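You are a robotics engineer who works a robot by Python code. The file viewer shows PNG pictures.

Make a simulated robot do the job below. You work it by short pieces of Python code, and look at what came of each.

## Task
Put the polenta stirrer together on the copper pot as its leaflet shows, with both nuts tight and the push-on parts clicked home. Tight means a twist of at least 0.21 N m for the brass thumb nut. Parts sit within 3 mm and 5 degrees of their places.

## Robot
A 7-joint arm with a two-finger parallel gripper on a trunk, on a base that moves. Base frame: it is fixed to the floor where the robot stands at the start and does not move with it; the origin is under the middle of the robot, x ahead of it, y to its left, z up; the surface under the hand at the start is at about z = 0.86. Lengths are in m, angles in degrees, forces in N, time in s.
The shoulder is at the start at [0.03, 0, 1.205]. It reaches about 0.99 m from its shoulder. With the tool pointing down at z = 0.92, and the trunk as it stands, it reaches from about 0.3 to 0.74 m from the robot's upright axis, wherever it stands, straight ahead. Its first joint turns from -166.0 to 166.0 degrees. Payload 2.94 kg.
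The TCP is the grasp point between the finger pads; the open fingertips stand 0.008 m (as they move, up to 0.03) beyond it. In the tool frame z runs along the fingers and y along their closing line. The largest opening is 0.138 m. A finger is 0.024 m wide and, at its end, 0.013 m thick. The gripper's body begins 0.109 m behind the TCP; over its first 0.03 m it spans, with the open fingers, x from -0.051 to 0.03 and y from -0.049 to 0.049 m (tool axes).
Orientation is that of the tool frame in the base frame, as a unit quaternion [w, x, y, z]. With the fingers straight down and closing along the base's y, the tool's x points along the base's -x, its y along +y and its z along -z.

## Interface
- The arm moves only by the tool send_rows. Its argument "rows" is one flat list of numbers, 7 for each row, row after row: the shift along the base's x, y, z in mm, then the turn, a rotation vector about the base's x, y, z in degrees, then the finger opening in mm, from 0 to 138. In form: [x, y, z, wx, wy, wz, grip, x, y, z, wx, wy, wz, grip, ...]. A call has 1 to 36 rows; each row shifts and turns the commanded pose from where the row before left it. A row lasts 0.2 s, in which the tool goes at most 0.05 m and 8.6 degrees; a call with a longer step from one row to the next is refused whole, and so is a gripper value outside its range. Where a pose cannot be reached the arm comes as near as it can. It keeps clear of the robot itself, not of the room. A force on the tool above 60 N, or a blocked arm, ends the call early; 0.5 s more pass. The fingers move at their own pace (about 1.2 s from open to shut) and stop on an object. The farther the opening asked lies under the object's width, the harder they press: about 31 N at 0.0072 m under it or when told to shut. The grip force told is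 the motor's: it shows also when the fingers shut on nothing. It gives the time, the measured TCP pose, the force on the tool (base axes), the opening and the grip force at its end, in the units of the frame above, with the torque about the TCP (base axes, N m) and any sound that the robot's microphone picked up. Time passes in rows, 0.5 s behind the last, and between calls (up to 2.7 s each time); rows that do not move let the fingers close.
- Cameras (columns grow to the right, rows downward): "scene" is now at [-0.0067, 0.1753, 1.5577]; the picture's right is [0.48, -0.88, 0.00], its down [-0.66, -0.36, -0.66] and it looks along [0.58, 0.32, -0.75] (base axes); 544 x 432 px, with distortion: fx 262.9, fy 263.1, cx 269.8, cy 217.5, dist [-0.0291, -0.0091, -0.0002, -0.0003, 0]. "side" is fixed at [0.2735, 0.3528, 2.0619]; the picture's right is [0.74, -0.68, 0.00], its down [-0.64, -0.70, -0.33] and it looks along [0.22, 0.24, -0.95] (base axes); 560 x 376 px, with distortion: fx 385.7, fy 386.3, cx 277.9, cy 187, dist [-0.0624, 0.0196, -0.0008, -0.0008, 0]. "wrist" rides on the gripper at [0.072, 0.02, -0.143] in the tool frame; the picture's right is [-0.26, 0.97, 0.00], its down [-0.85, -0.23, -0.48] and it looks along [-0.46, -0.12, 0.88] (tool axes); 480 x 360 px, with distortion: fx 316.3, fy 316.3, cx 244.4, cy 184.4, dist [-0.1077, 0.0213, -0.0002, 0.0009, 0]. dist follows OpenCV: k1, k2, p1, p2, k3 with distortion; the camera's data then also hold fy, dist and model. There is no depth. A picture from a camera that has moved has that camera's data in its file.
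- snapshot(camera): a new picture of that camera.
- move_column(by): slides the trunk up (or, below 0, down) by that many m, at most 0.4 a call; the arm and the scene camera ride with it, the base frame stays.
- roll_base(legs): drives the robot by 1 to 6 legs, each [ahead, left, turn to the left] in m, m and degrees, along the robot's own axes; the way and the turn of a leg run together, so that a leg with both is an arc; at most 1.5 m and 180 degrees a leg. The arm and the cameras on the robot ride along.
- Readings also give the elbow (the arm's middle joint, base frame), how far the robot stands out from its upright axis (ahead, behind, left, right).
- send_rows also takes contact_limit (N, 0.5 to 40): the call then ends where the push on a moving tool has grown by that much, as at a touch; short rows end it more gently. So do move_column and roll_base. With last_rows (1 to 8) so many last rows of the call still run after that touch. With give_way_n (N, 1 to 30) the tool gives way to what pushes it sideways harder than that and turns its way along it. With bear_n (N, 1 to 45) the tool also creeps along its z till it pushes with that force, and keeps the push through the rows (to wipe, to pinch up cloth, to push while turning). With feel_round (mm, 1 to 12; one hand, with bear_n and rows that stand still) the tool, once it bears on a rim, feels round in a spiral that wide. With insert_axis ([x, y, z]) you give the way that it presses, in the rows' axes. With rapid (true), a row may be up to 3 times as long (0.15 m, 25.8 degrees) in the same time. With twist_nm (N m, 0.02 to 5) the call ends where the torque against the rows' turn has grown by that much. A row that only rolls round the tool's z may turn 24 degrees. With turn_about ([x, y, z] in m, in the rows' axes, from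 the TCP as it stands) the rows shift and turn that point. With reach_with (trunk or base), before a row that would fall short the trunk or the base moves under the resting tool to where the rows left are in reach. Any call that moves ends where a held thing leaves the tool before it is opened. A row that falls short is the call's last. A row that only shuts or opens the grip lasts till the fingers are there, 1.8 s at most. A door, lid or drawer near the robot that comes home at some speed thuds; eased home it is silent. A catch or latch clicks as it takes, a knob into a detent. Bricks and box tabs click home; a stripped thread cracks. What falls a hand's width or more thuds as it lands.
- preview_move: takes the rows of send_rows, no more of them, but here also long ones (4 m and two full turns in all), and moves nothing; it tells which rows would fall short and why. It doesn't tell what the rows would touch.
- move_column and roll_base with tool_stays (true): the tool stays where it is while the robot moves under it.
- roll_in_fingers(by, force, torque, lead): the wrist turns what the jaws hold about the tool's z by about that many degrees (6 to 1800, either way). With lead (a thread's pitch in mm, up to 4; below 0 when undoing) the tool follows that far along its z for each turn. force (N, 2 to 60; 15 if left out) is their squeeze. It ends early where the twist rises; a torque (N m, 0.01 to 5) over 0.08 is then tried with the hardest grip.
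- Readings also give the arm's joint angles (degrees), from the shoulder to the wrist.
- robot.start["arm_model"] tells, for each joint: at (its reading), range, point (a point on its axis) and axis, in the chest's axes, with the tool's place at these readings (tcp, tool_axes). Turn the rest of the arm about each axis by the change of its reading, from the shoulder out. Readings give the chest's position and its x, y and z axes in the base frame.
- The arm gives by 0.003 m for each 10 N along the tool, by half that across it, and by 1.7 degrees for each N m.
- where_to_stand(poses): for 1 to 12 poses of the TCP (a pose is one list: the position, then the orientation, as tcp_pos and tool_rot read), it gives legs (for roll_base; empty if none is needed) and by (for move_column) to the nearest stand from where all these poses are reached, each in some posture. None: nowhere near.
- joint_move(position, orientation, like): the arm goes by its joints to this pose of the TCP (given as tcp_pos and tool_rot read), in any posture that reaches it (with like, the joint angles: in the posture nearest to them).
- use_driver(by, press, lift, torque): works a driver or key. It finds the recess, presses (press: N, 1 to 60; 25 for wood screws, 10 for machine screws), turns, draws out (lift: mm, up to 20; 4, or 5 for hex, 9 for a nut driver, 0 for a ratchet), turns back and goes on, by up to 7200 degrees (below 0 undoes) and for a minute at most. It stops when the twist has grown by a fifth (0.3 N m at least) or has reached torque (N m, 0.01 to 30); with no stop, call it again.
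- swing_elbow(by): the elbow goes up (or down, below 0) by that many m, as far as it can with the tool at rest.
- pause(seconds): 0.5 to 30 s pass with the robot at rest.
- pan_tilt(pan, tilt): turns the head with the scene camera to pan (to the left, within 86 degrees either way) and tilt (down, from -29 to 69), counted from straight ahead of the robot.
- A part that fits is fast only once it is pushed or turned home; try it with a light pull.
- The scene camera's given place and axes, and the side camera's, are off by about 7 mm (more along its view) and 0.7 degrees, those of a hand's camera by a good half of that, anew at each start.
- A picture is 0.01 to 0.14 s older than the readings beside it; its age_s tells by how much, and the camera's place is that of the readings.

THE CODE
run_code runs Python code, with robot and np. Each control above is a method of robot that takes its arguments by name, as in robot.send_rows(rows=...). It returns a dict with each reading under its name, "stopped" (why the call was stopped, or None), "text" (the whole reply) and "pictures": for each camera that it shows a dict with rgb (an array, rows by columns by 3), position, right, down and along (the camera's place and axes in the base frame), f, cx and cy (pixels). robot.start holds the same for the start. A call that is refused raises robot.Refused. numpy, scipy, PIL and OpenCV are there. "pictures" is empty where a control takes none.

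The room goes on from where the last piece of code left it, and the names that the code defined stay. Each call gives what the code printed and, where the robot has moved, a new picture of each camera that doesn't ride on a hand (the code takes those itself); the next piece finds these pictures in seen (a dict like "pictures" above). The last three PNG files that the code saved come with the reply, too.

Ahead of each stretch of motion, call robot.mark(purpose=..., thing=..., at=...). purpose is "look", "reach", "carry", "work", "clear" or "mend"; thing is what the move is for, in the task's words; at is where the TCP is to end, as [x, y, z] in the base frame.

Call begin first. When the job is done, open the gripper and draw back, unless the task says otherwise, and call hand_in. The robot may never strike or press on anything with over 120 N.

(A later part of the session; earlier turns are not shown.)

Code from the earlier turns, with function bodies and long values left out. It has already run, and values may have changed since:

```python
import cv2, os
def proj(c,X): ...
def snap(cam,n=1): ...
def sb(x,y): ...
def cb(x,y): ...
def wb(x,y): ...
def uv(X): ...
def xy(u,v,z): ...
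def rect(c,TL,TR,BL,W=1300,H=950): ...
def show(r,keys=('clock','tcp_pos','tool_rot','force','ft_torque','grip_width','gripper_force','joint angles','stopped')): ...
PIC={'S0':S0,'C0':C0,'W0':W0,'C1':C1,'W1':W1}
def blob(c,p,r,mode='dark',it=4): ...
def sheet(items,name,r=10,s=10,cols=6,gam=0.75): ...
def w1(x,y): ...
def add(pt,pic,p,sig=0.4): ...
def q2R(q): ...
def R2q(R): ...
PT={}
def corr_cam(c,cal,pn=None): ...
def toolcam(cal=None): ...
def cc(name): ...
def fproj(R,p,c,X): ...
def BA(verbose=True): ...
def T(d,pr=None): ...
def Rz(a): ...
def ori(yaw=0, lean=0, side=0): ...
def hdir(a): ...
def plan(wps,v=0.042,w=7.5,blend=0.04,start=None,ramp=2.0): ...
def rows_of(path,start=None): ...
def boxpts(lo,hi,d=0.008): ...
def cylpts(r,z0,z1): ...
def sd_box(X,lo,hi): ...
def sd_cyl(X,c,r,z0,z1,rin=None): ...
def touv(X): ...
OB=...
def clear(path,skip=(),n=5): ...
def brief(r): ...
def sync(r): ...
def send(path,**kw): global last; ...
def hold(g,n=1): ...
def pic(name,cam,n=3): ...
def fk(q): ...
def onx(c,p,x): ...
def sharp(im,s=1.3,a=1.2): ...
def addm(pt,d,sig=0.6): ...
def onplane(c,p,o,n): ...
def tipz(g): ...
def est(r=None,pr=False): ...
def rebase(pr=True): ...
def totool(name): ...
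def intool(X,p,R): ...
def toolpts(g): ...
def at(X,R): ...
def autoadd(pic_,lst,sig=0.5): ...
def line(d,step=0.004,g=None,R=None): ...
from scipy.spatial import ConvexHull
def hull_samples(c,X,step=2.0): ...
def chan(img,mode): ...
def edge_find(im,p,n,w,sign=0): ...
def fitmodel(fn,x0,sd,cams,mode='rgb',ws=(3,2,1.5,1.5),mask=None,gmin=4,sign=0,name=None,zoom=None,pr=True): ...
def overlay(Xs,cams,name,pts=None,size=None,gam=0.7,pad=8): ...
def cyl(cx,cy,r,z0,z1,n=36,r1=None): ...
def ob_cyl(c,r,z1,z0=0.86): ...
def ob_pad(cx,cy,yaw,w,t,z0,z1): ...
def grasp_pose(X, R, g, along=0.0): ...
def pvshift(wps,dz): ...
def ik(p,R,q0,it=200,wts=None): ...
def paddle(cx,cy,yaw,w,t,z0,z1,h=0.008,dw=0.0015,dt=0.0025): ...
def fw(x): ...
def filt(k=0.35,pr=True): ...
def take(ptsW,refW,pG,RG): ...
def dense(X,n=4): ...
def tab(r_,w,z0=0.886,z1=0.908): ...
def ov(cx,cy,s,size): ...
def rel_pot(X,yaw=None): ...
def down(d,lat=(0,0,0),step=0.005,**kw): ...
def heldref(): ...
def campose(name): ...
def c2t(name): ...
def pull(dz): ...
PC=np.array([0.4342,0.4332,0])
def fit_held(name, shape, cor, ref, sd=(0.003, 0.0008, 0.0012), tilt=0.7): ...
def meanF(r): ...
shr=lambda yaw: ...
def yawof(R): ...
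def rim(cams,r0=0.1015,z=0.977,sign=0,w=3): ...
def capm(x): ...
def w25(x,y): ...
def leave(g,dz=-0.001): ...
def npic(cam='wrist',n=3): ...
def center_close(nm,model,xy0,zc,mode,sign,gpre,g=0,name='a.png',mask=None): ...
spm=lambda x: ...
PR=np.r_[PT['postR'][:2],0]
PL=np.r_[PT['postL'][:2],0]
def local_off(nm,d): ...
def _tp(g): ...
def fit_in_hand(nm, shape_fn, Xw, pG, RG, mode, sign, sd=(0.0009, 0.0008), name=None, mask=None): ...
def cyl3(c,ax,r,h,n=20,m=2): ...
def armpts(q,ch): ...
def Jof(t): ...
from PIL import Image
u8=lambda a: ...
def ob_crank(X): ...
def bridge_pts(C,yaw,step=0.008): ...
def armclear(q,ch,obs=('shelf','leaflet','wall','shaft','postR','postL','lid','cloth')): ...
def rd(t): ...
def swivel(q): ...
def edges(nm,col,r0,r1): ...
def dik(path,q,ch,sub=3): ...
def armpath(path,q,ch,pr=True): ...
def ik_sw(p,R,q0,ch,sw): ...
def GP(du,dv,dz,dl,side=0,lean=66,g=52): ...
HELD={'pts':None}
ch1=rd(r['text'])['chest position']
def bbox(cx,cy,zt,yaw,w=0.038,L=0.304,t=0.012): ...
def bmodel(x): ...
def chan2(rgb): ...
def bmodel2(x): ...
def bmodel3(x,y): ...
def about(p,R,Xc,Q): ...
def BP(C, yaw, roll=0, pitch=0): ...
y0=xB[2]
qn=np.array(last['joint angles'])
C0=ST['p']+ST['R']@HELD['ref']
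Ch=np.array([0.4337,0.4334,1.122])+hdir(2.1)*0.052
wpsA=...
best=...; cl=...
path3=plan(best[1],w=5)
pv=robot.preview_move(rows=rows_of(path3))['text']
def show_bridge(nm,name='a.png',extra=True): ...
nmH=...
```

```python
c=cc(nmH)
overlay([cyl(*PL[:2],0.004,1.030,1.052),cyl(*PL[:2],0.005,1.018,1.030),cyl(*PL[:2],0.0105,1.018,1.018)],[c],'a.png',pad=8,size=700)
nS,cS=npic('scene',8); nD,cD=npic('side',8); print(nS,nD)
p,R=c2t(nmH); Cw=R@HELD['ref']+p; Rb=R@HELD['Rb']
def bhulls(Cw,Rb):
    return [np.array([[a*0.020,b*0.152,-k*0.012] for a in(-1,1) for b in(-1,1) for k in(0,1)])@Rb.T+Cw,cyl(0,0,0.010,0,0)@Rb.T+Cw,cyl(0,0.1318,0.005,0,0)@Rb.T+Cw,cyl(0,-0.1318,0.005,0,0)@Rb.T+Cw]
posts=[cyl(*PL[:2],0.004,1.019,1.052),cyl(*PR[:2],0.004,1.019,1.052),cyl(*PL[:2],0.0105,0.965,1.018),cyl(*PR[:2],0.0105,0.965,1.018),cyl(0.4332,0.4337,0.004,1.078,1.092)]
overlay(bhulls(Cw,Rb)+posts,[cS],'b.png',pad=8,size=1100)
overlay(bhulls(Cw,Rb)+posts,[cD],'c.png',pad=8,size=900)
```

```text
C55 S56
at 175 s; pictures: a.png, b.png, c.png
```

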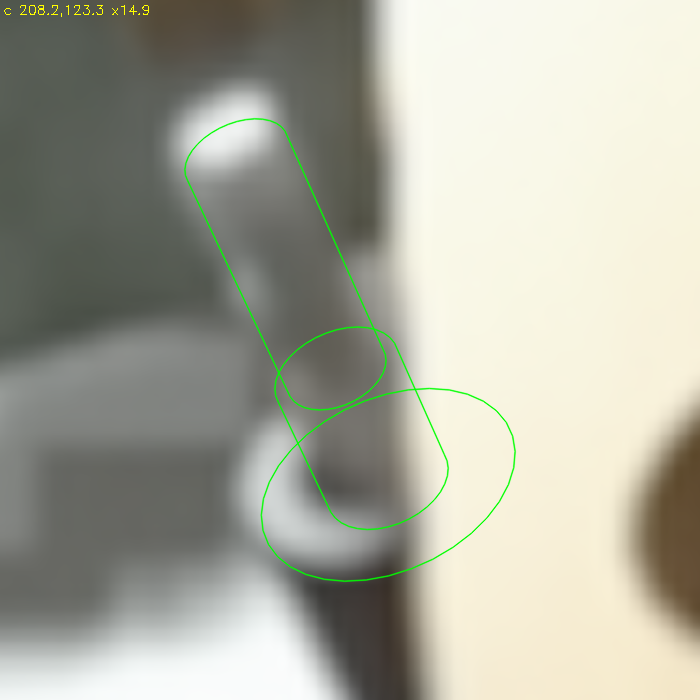

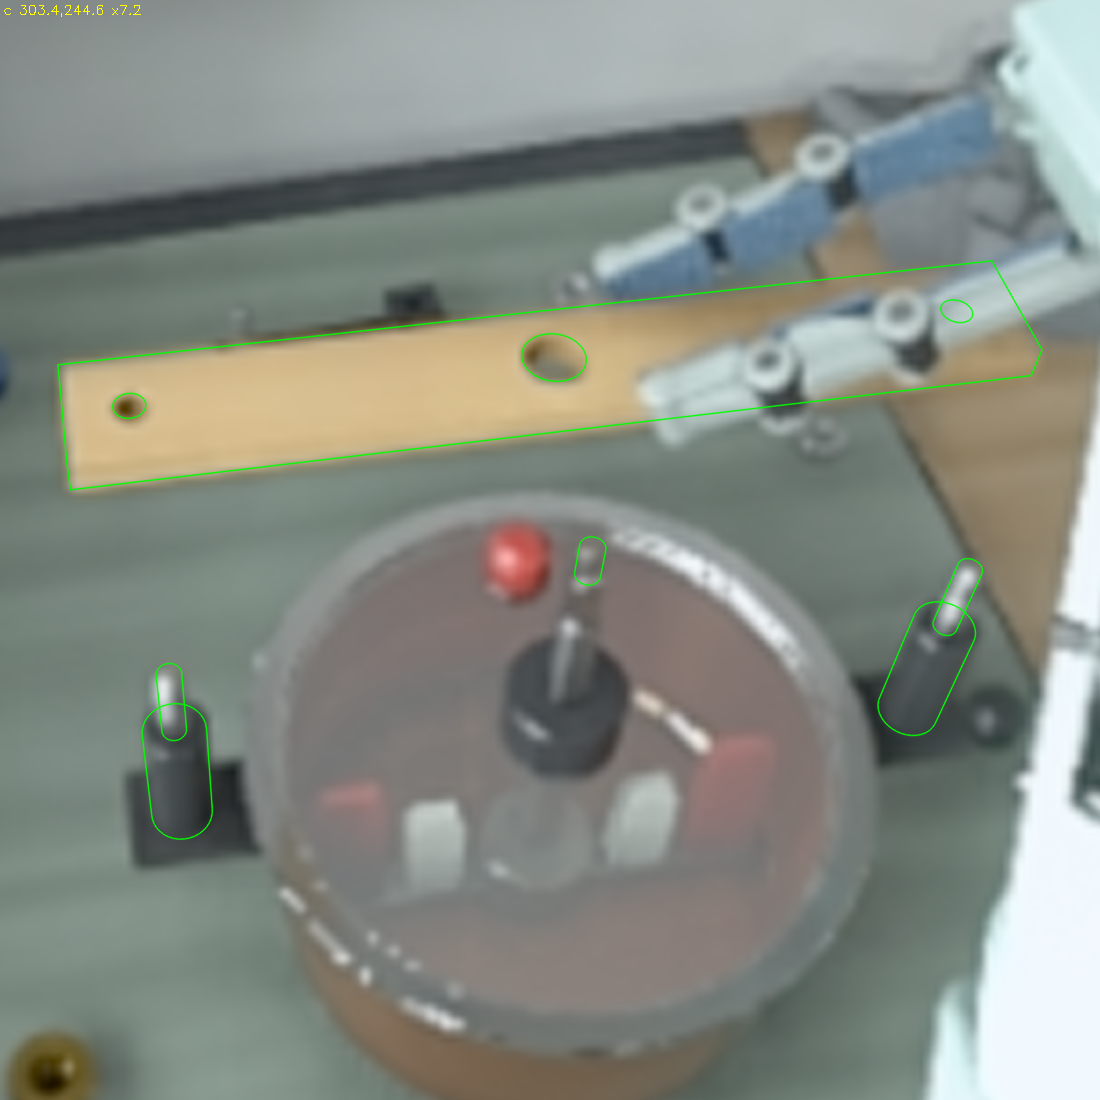

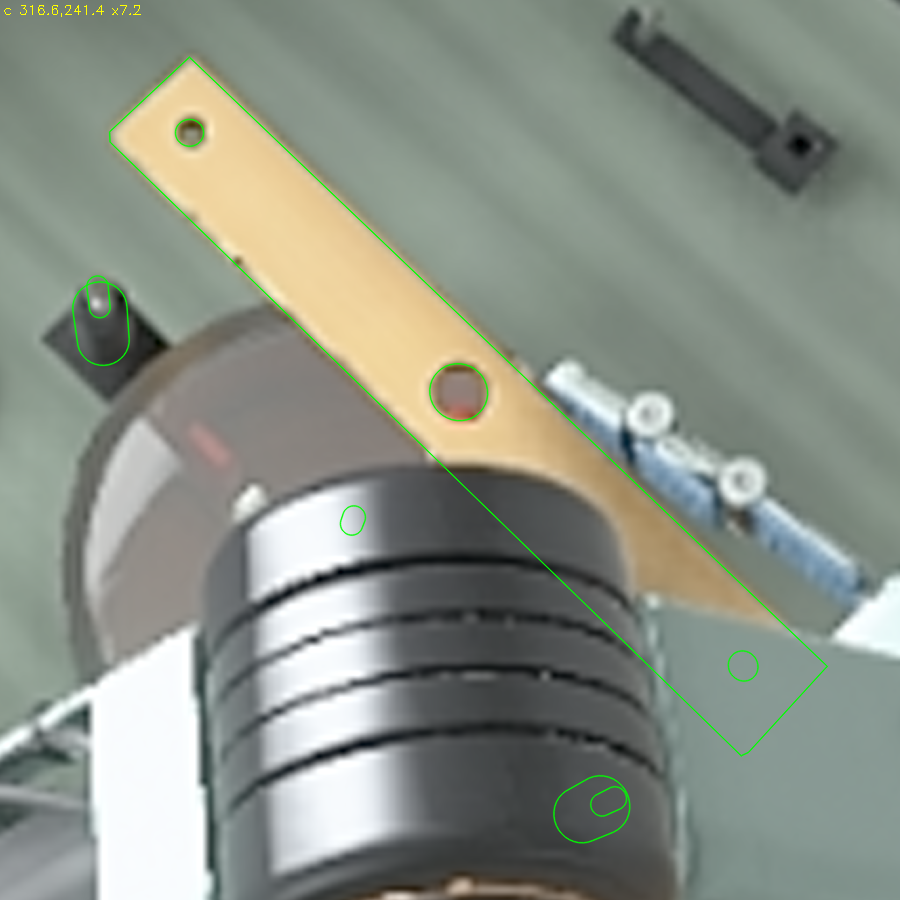

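```python
CM=np.array([0.4336,0.4335,0]); YB=2.12
path=plan([BP(CM+[0.012,0,1.120],YB)+(0.008,0.02),BP(CM+[0,0,1.110],YB)+(0.004,0.012),BP(CM+[0,0,1.100],YB)+(0,0.008)])
OBs=OB['shaft']; print(len(path),clear([(p,R,40) for p,R,g in path],skip=('shaft',),n=3))
for p,R,g in path: print(rel_pot(p+R@HELD['ref']),end=' ')
path+= [BP(CM+[0,0,z],YB) for z in(1.092,1.084,1.076,1.071,1.0685,1.0685)]
r=send(path,contact_limit=3)
filt(0.3); nmH2,c=npic(n=5); print(nmH2); show_bridge(nmH2)
nS,cS=npic('scene',8); nD,cD=npic('side',8); print(nS,nD)
p,R=c2t(nmH2); Cw=R@HELD['ref']+p; Rb=R@HELD['Rb']
overlay(bhulls(Cw,Rb)+posts,[cS],'b.png',pad=8,size=1100)
overlay([bhulls(Cw,Rb)[2],cyl(*PL[:2],0.004,1.052,1.052)],[cD],'c.png',pad=12,size=700)
```

```text
7 [('postL', 32.8, 'held', 6), ('postR', 32.8, 'held', 6), ('spR2', 66.8, 'held', 6)]
[  46.5    0.7 1121.7] [  32.8    0.4 1121. ] [  14.7   -0.  1119.7] [   5.     0.1 1114.7] [  -0.5    0.3 1107.3] [  -0.6    0.3 1101.8] [  -0.6    0.3 1100. ] t 179.3 tcp [0.4352, 0.383, 1.0804] err [-0.1 -1.3  0.2] [ 0.16 -0.25  0.12] F [0.0, 0.8, -0.7] M [-0.05, 0.0, -0.01] w 0.0399 30.4 J [15.8, 39.6, -31.5, 115.9, 50.8, 99.3, 8.5] stop None
    ["joints allow a turn about the tool's z of: [170.0, -290.0]"]
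  est [0.4355 0.3841 1.0806] vs cmd [ 0.3 -0.3  0.3] [ 0.11 -0.21  0.09] cam-tcp [0.7 2.1 0.3]
W57
bridge [  -0.    1. 1069.] yaw 2.18 pitch 0.05 roll 0.17
C58 S59
at 179 s; pictures: scene, side, a.png, b.png, c.png
```

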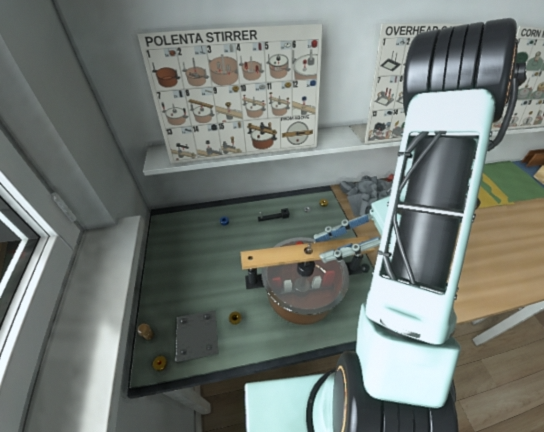

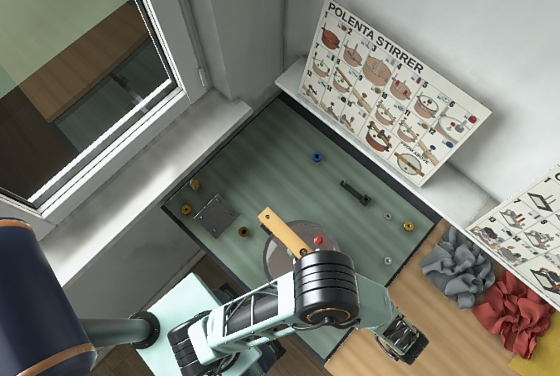

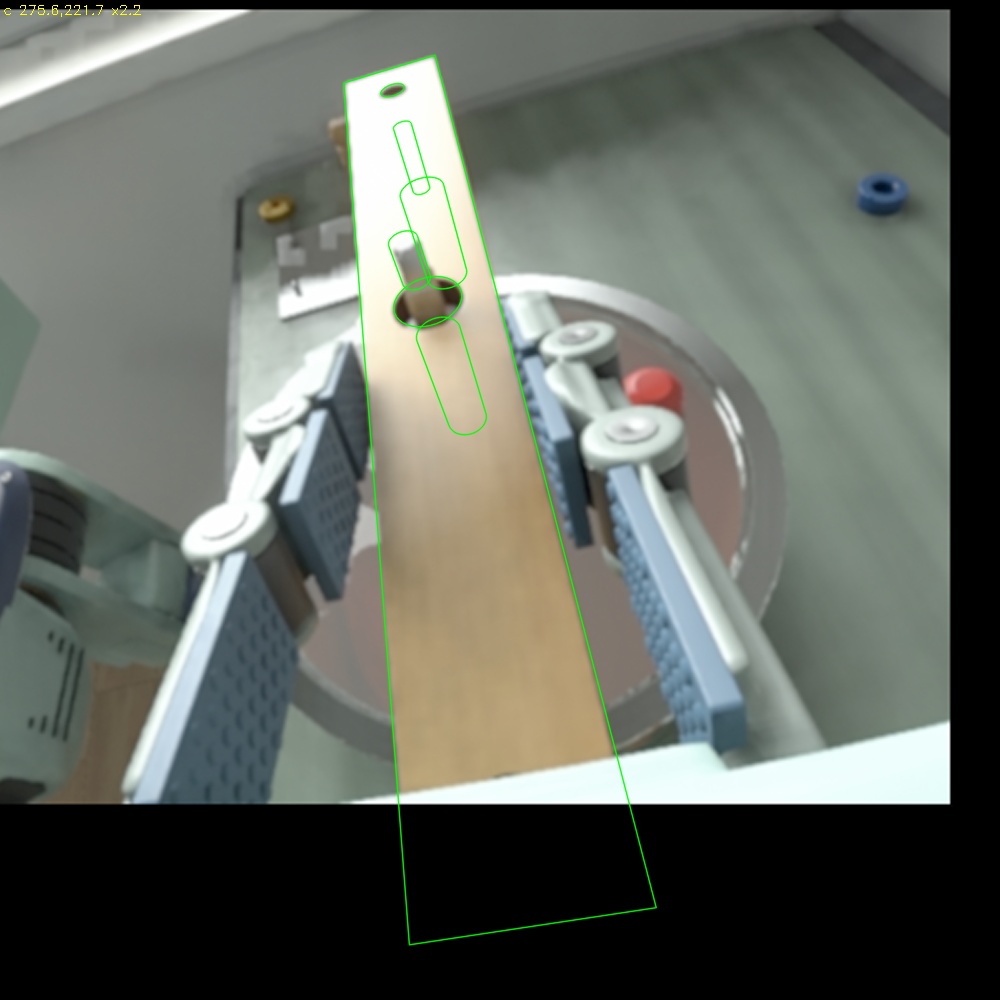

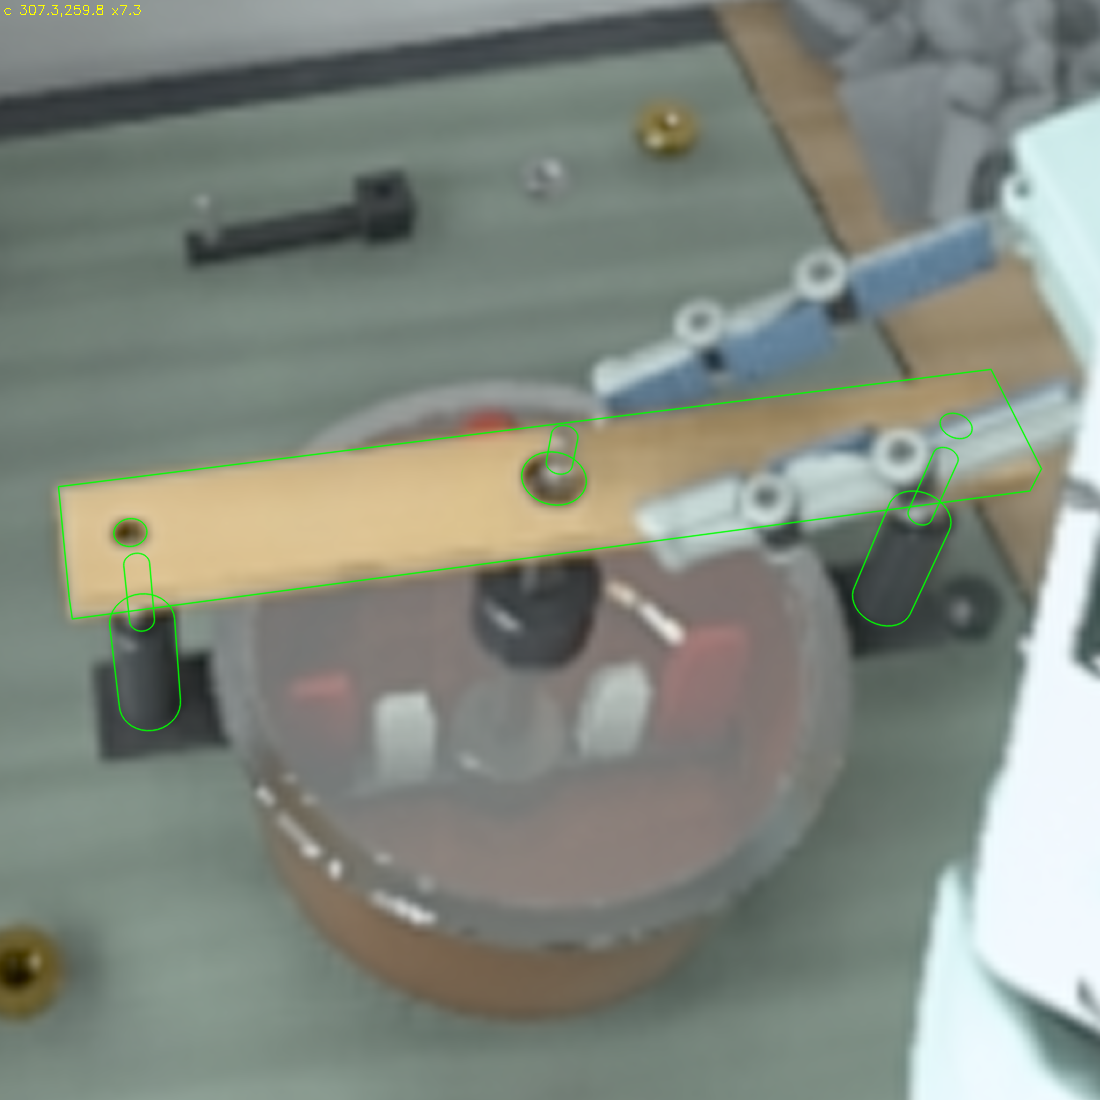

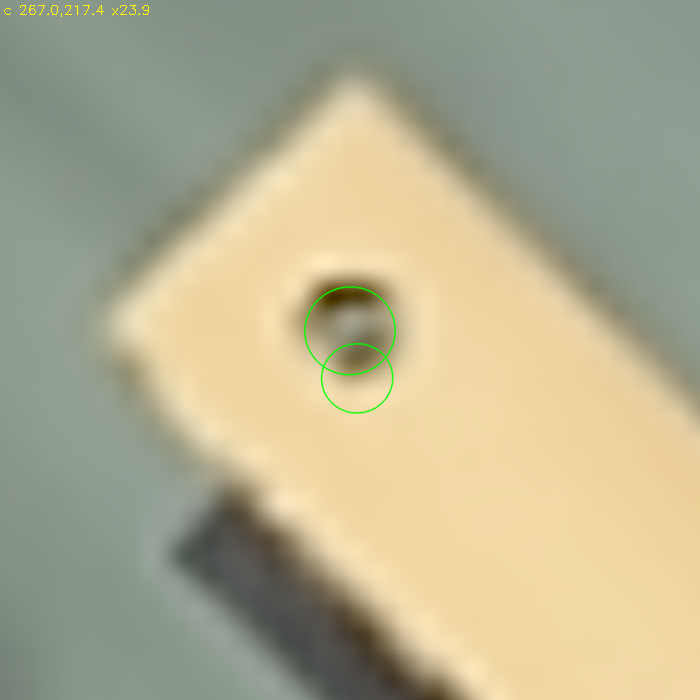

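```python
c=cc(nmH2)
def sq(cx,cy,a,z0,z1,yaw): return np.array([[i*a/2,j*a/2,z] for i in(-1,1) for j in(-1,1) for z in(z0,z1)])@Rz(yaw).T+[cx,cy,0]
overlay([cyl(*Cw[:2],0.0101,Cw[2],Cw[2]),cyl(*CM[:2],0.0032,1.092,1.092),cyl(*CM[:2],0.0032,1.078,1.078),sq(*CM[:2],0.009,1.078,1.078,2.1),sq(*CM[:2],0.009,1.06,1.06,2.1)],[c],'a.png',pad=8,size=900,gam=1.0)
# scene + side: bridge pose (x,y,yaw) with z known; spacers as references
def bm(x): 
    Rb=Rz(x[2]); return bhulls(np.array([x[0],x[1],1.0688]),Rb)[:3]
xs=fitmodel(bm,[*Cw[:2],2.1],[.002,.002,.5],[cS],'rgb',mask=lambda ci,pi,p,X:(X[1]>0.42 or (X[0]>0.44 and X[1]<0.33 and False)))
xd=fitmodel(bm,[*Cw[:2],2.1],[.002,.002,.5],[cD],'rgb',mask=lambda ci,pi,p,X:X[1]>0.42)
def ear(cx,cy): return np.array([[a*0.0175,b,z] for a in(-1,1) for b in(-0.022,0.0185) for z in(0.9644,0.958)])@Rz(2.1).T+[cx,cy,0]
for cam,nm_ in((cS,nS),):
    for P_ in(PL,PR):
        xx=fitmodel(lambda x:[cyl(x[0],x[1],0.0105,0.965,1.018)],P_[:2],[.002,.002],[cam],'gray',sign=1,mask=lambda ci,pi,p,X:0.975<X[2]<1.01,gmin=2); print(rel_pot(np.r_[xx,0]))
print(rel_pot(np.r_[xs[:2],0]),xs[2],rel_pot(np.r_[xd[:2],0]),xd[2]); print(rel_pot(PL),rel_pot(PR))
```

```text
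fit [0.4335, 0.4344, 1.9639] n 100 mad px 0.11
fit [0.4349, 0.4341, 2.07] n 92 mad px 0.15
fit [0.4286, 0.5646] n 4 mad px 0.12
[ -0.8 131.5   0. ]
fit [0.4383, 0.3011] n 7 mad px 0.21
[  -0.7 -132.2    0. ]
[-0.6  1.2  0. ] 1.9638612524770491 [0.7 0.9 0. ] 2.070039786584123
[ -0.7 131.8   0. ] [  -0.1 -131.8    0. ]
at 179 s; pictures: a.png
```

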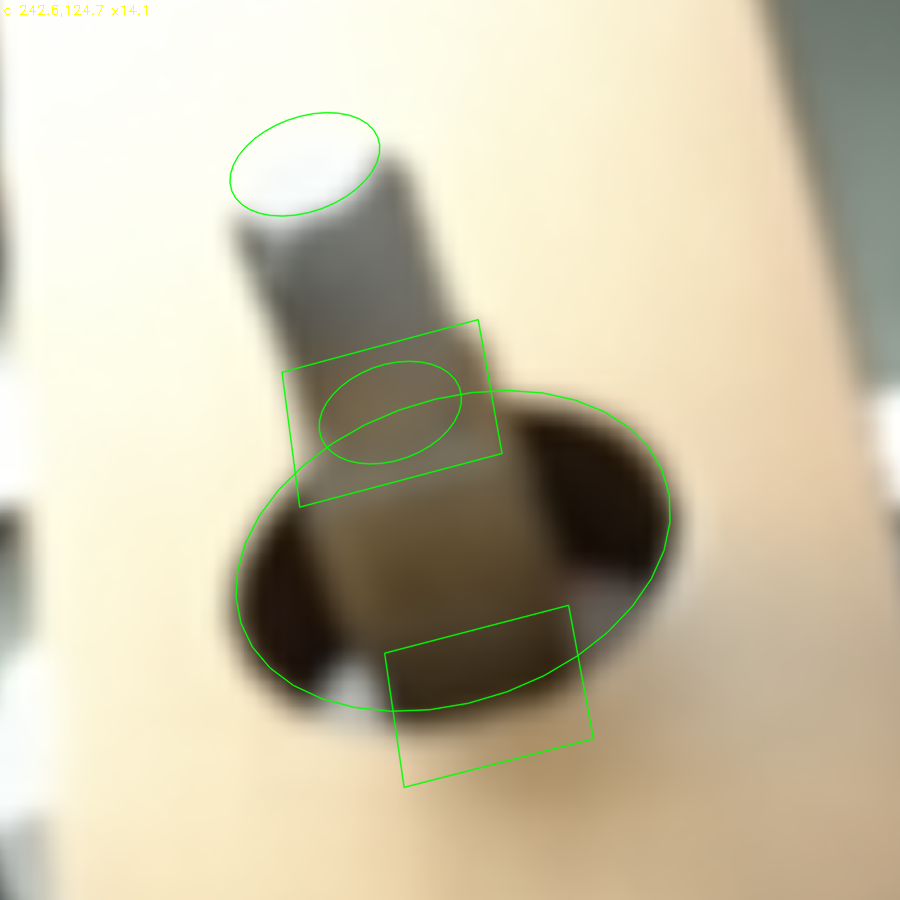

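```python
r=down(0.014,lat=hdir(2.1)*-0.0004+hdir(92.1)*-0.0010,step=0.002,contact_limit=2.0)
if not r['stopped']:
    print('on the posts'); r=down(0.028,step=0.004,contact_limit=3.0)
filt(0.3); nmH3,c=npic(n=3); print(nmH3); show_bridge(nmH3)
```

```text
t 181.2 tcp [0.4354, 0.3825, 1.0653] err [ 0.4 -0.7 -1. ] [ 0.13 -0.19  0.09] F [-0.4, 0.0, -1.4] M [-0.06, 0.07, 0.02] w 0.0399 31.2 J [16.4, 41.6, -30.9, 115.7, 51.3, 98.3, 7.0] stop None
    ["joints allow a turn about the tool's z of: [170.0, -280.0]"]
on the posts
t 183.1 tcp [0.4353, 0.382, 1.0461] err [ 0.3 -1.2  7.8] [ 0.28 -0.12  0.14] F [0.2, -0.5, 0.8] M [0.12, 0.01, 0.01] w 0.0399 30.8 J [17.5, 44.7, -29.7, 115.1, 52.1, 97.0, 5.1] stop stopped in row 7: the force on the tool changed by as much as was asked; the commanded pose now lies on the row's line, as far along as the tool got
    ["joints allow a turn about the tool's z of: [180.0, -280.0]", "stopped in row 7: the force on the tool changed by as much as was asked; the commanded pose now lies on the row's line, as far along as the tool got"]
  est [0.4352 0.3832 1.046 ] vs cmd [-0.1  1.2 -0.1] [ 0.04  0.02 -0.06] cam-tcp [-0.2  2.4 -0.2]
W60
bridge [  -0.8    0.6 1034.6] yaw 2.17 pitch 0.4 roll 0.14
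at 183 s; pictures: scene, side, a.png
```

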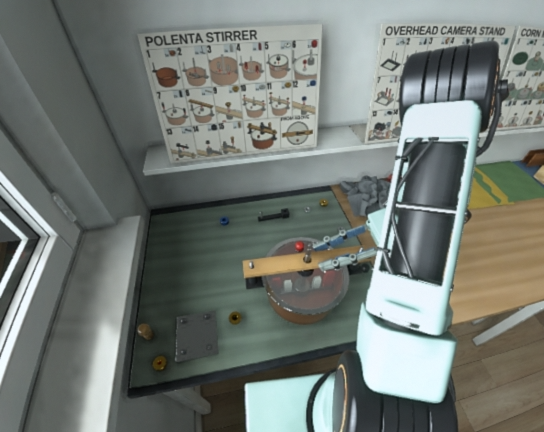

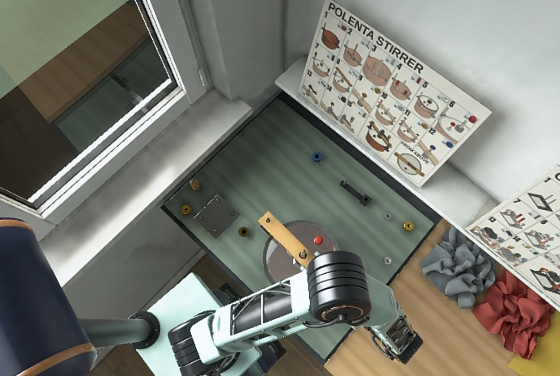

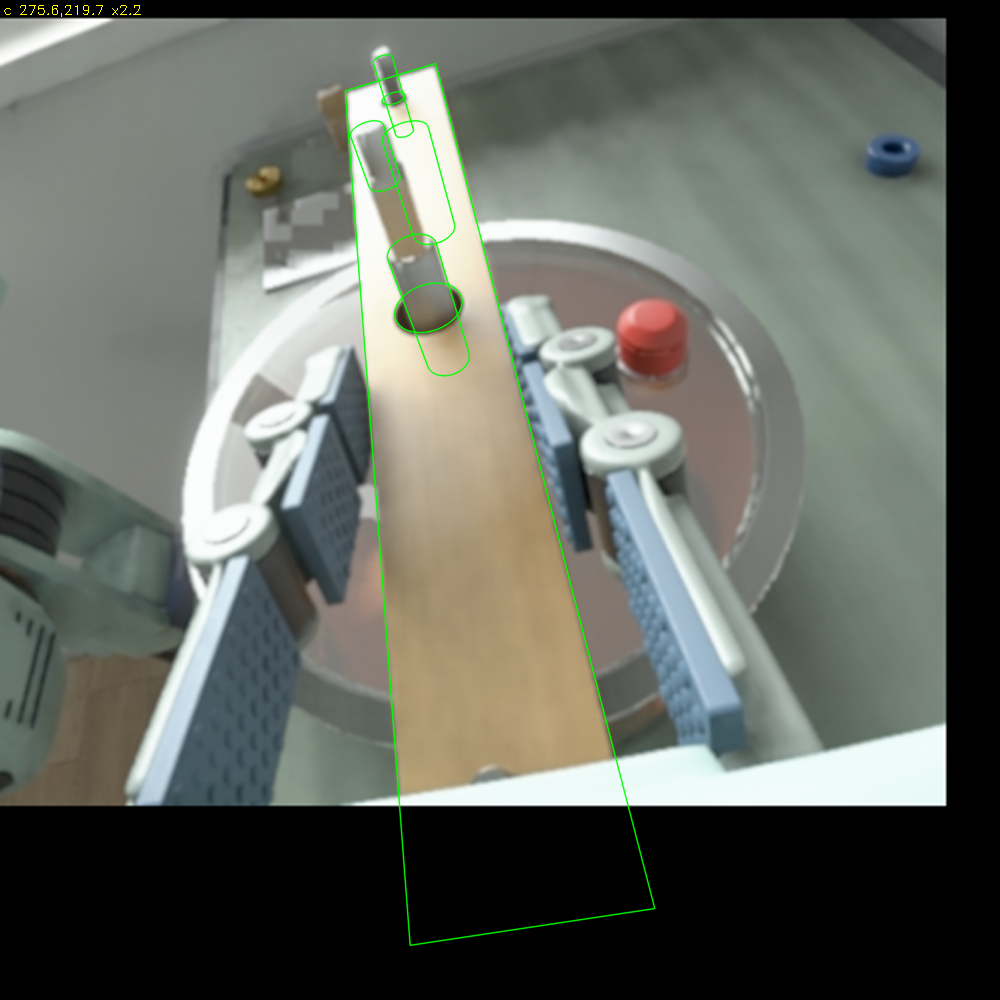

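```python
r=down(0.008,step=0.001,contact_limit=6.0)
p,R=filt(0.3); print(rel_pot(R@HELD['ref']+p)); nmH4,c=npic(n=3); print(nmH4); show_bridge(nmH4)
nS,cS=npic('scene',8); p,R=c2t(nmH4); Cw=R@HELD['ref']+p; Rb=R@HELD['Rb']
overlay(bhulls(Cw,Rb)+posts,[cS],'b.png',pad=8,size=1100)
```

```text
t 184.4 tcp [0.4353, 0.382, 1.0461] err [ 0.  -0.4  8. ] [ 0.05  0.01 -0.16] F [0.5, -0.3, 0.2] M [0.0, 0.05, -0.03] w 0.0399 31.2 J [17.5, 44.7, -29.6, 115.1, 52.0, 97.0, 5.1] stop stopped in row 4: the force on the tool changed by as much as was asked; the commanded pose now lies on the row's line, as far along as the tool got
    ["joints allow a turn about the tool's z of: [180.0, -280.0]", "stopped in row 4: the force on the tool changed by as much as was asked; the commanded pose now lies on the row's line, as far along as the tool got"]
  est [0.4352 0.3832 1.046 ] vs cmd [-0.1  1.2 -0.1] [0.01 0.02 0.03] cam-tcp [-0.1  2.4 -0.2]
[  -0.7   -0.7 1034.6]
W61
bridge [  -0.8    0.5 1034.6] yaw 2.17 pitch 0.4 roll 0.13
at 184 s; pictures: scene, side, a.png, b.png
```

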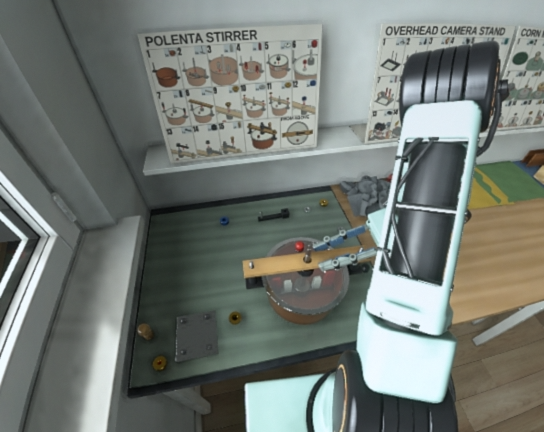

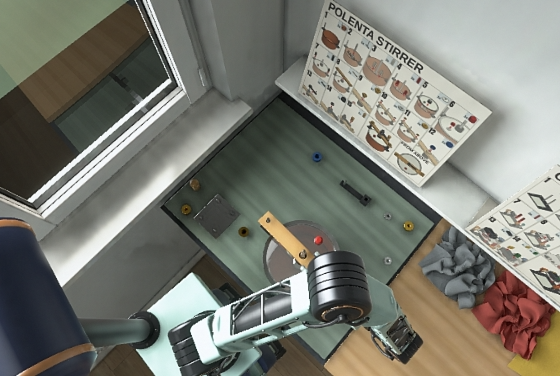

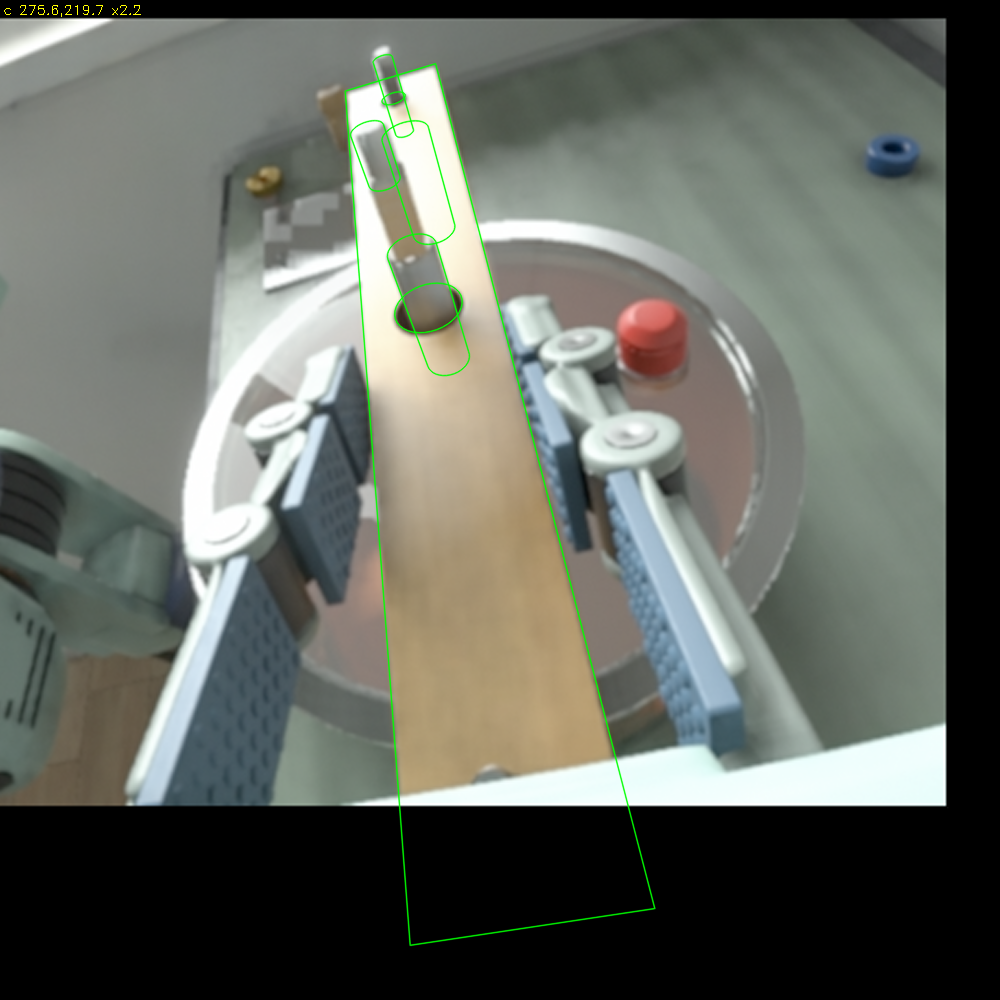

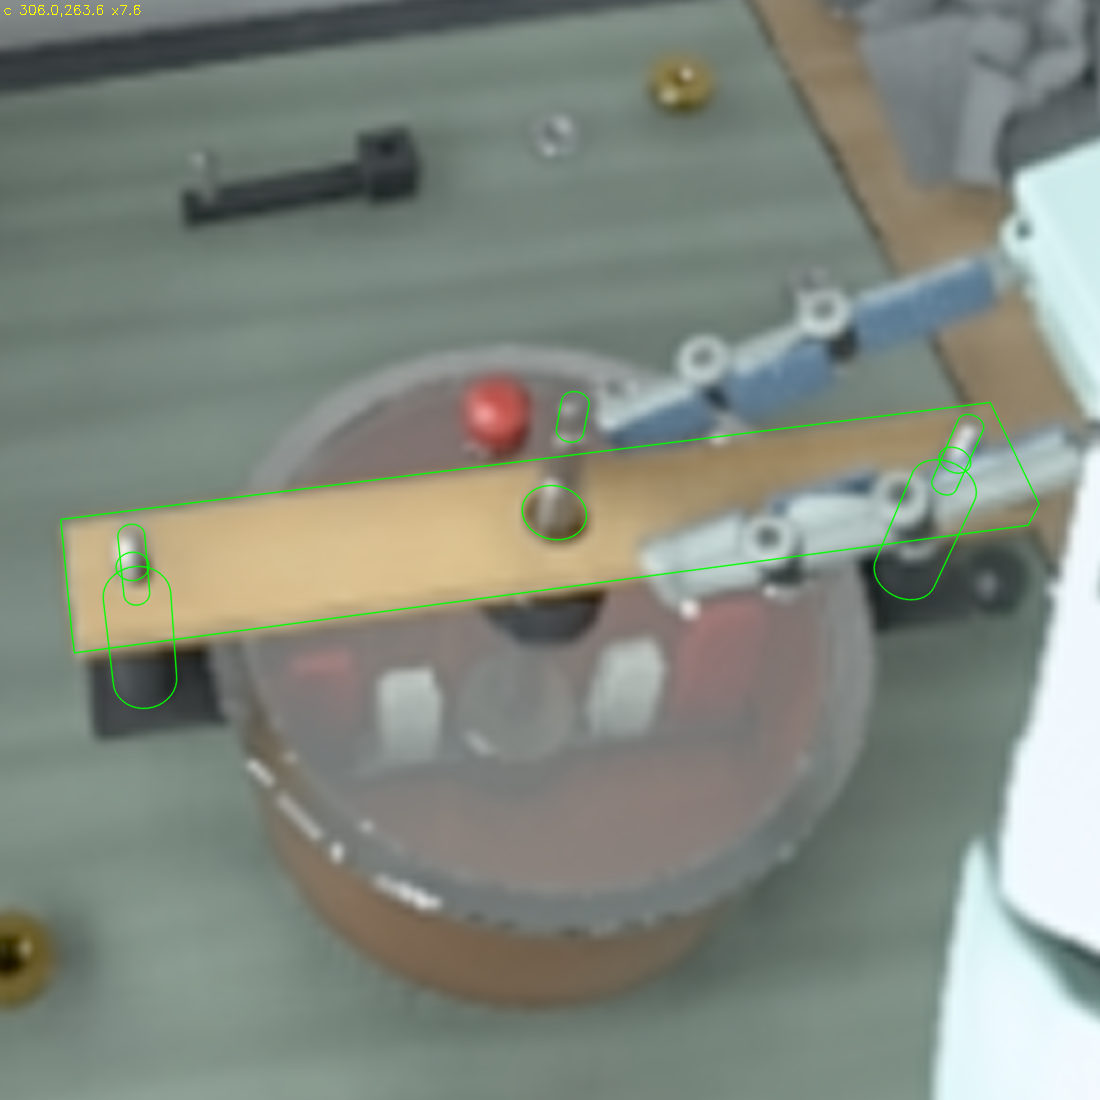

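```python
def views(X,rmax=0.45):
    o=[]
    for k in PIC:
        if k[0]=='W':
            c=cc(k); q=proj(c,X)[0]; d=np.array(X)-c['position']
            if d@np.array(c['along'])>0.03 and 10<q[0]<470 and 10<q[1]<350 and np.linalg.norm(d)<rmax and (d@np.array(c['along']))/np.linalg.norm(d)>0.7: o.append((k,np.round(q).tolist(),round(np.linalg.norm(d),3),round(np.degrees(np.arcsin(-d[2]/np.linalg.norm(d))))))
    return o
vs=views(PT['bush']); print(vs)
sheet([(k,cc(k),proj(cc(k),PT['bush'])[0]) for k,_,_,_ in vs],'a.png',r=34,s=4,cols=5)
im=u8(PIC['W2']['rgb'])[::-1,::-1]; Image.fromarray(im[25:300,70:480]).resize((1640,1100),Image.LANCZOS).save('b.png')
```

```text
[('W9', [325.0, 155.0], np.float64(0.296), 51), ('W10', [344.0, 193.0], np.float64(0.25), 44), ('W11', [343.0, 192.0], np.float64(0.249), 44), ('W12', [329.0, 162.0], np.float64(0.28), 50), ('W18', [341.0, 270.0], np.float64(0.397), 32), ('W19', [347.0, 291.0], np.float64(0.382), 28), ('W22', [347.0, 309.0], np.float64(0.417), 36), ('W23', [249.0, 217.0], np.float64(0.257), 55), ('W24', [249.0, 217.0], np.float64(0.257), 55), ('W34', [423.0, 73.0], np.float64(0.393), 36), ('W35', [431.0, 84.0], np.float64(0.385), 34), ('W44', [238.0, 45.0], np.float64(0.393), 53), ('W60', [216.0, 128.0], np.float64(0.447), 39), ('W61', [216.0, 128.0], np.float64(0.447), 39)]
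at 184 s; pictures: a.png, b.png
```

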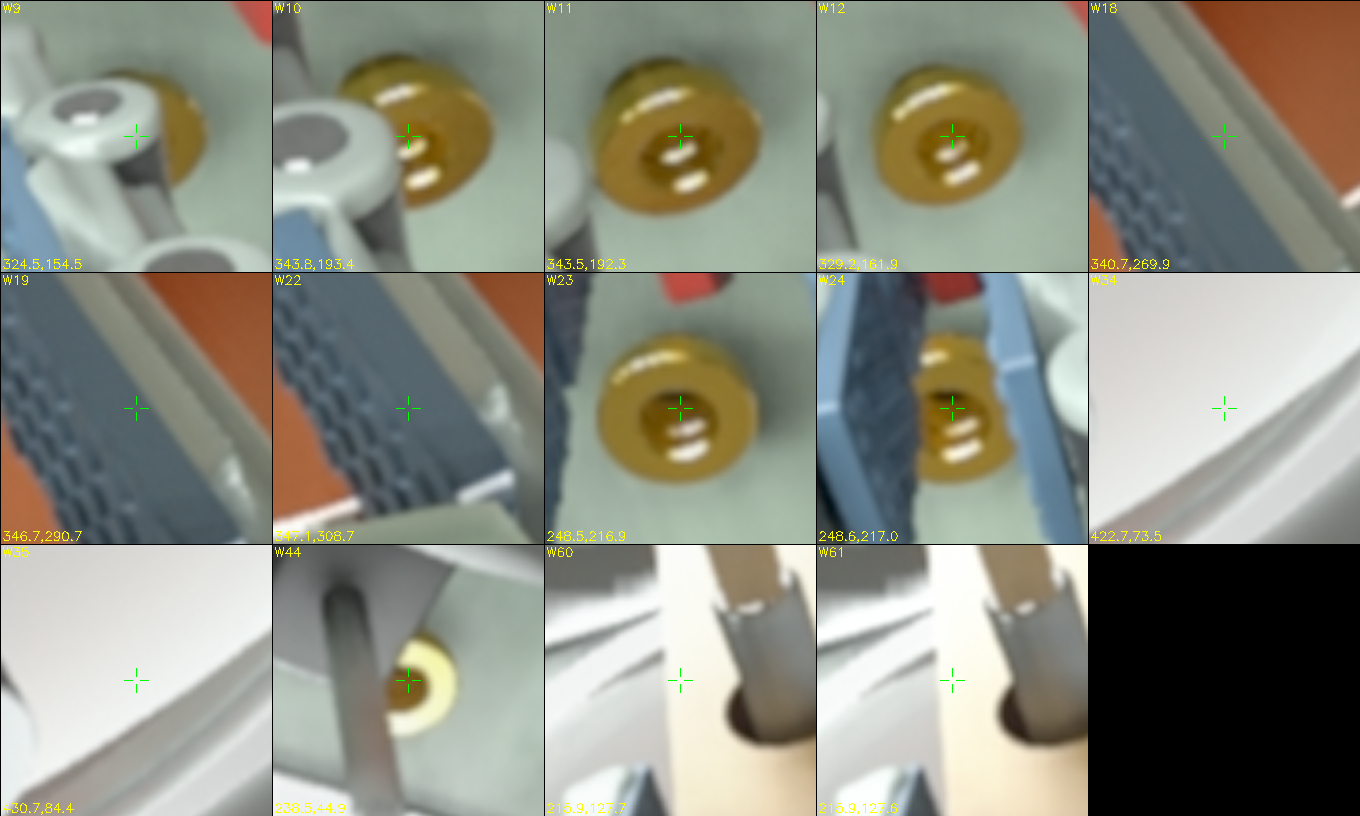

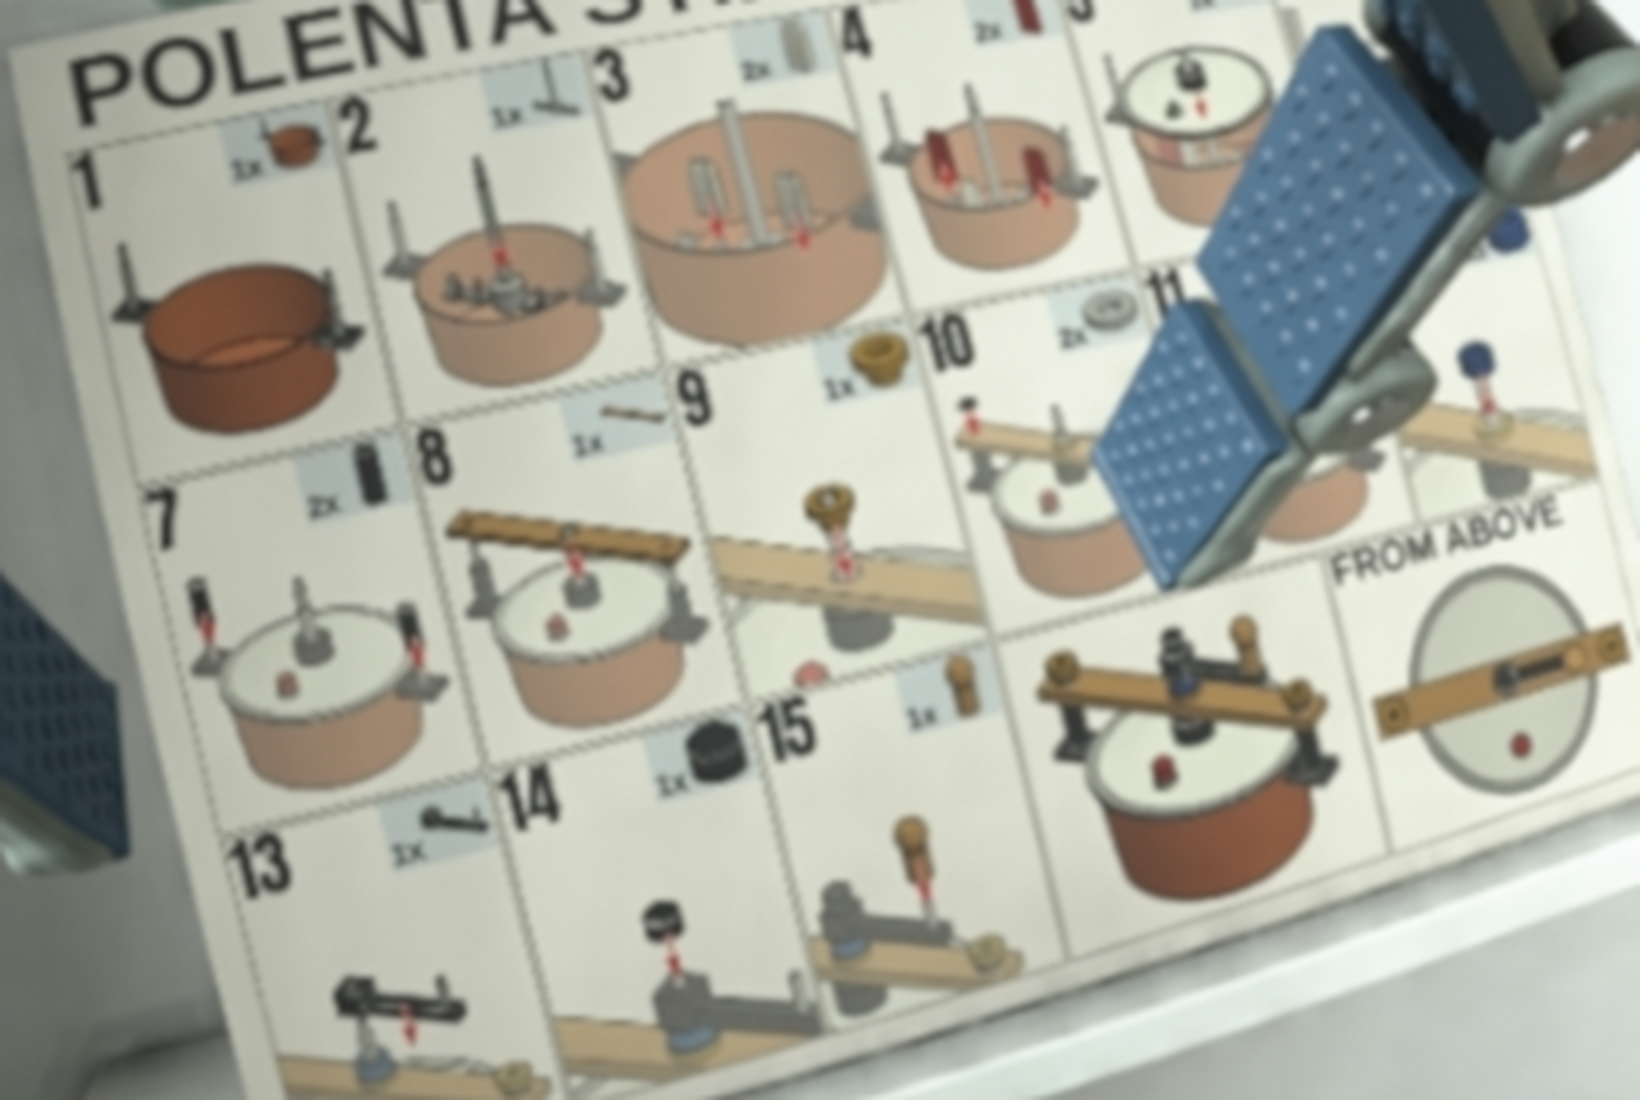

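```python
def bushm(x):
    cx,cy,zt,rf,tf,rb,ri=x; return [cyl(cx,cy,rf,zt-tf,zt),cyl(cx,cy,rb,0.872,0.8725),cyl(cx,cy,ri,zt,zt)[:36]]
cams=[cc(k) for k in('W11','W12','W23')]
def mk(ci,pi,p,X):
    if pi==1:
        h=proj(cams[ci],cyl(*PT['bush'][:2],0.0158,0.8835,0.889)); h=h[ConvexHull(h).vertices].astype(np.float32)
        return cv2.pointPolygonTest(h,tuple(map(float,p)),True)<-0.5
    return not(ci==0 and p[0]<326)
xb=fitmodel(bushm,[*PT['bush'][:2],0.889,0.0155,0.005,0.0095,0.007],[.002,.002,.003,.002,.002,.0005,.001],cams,'rgb',mask=mk,name='a.png',zoom=560)
```

```text
fit [0.3704, 0.6186, 0.8902, 0.0157, 0.0076, 0.0094, 0.0074] n 256 mad px 0.37
at 184 s; pictures: a.png
```

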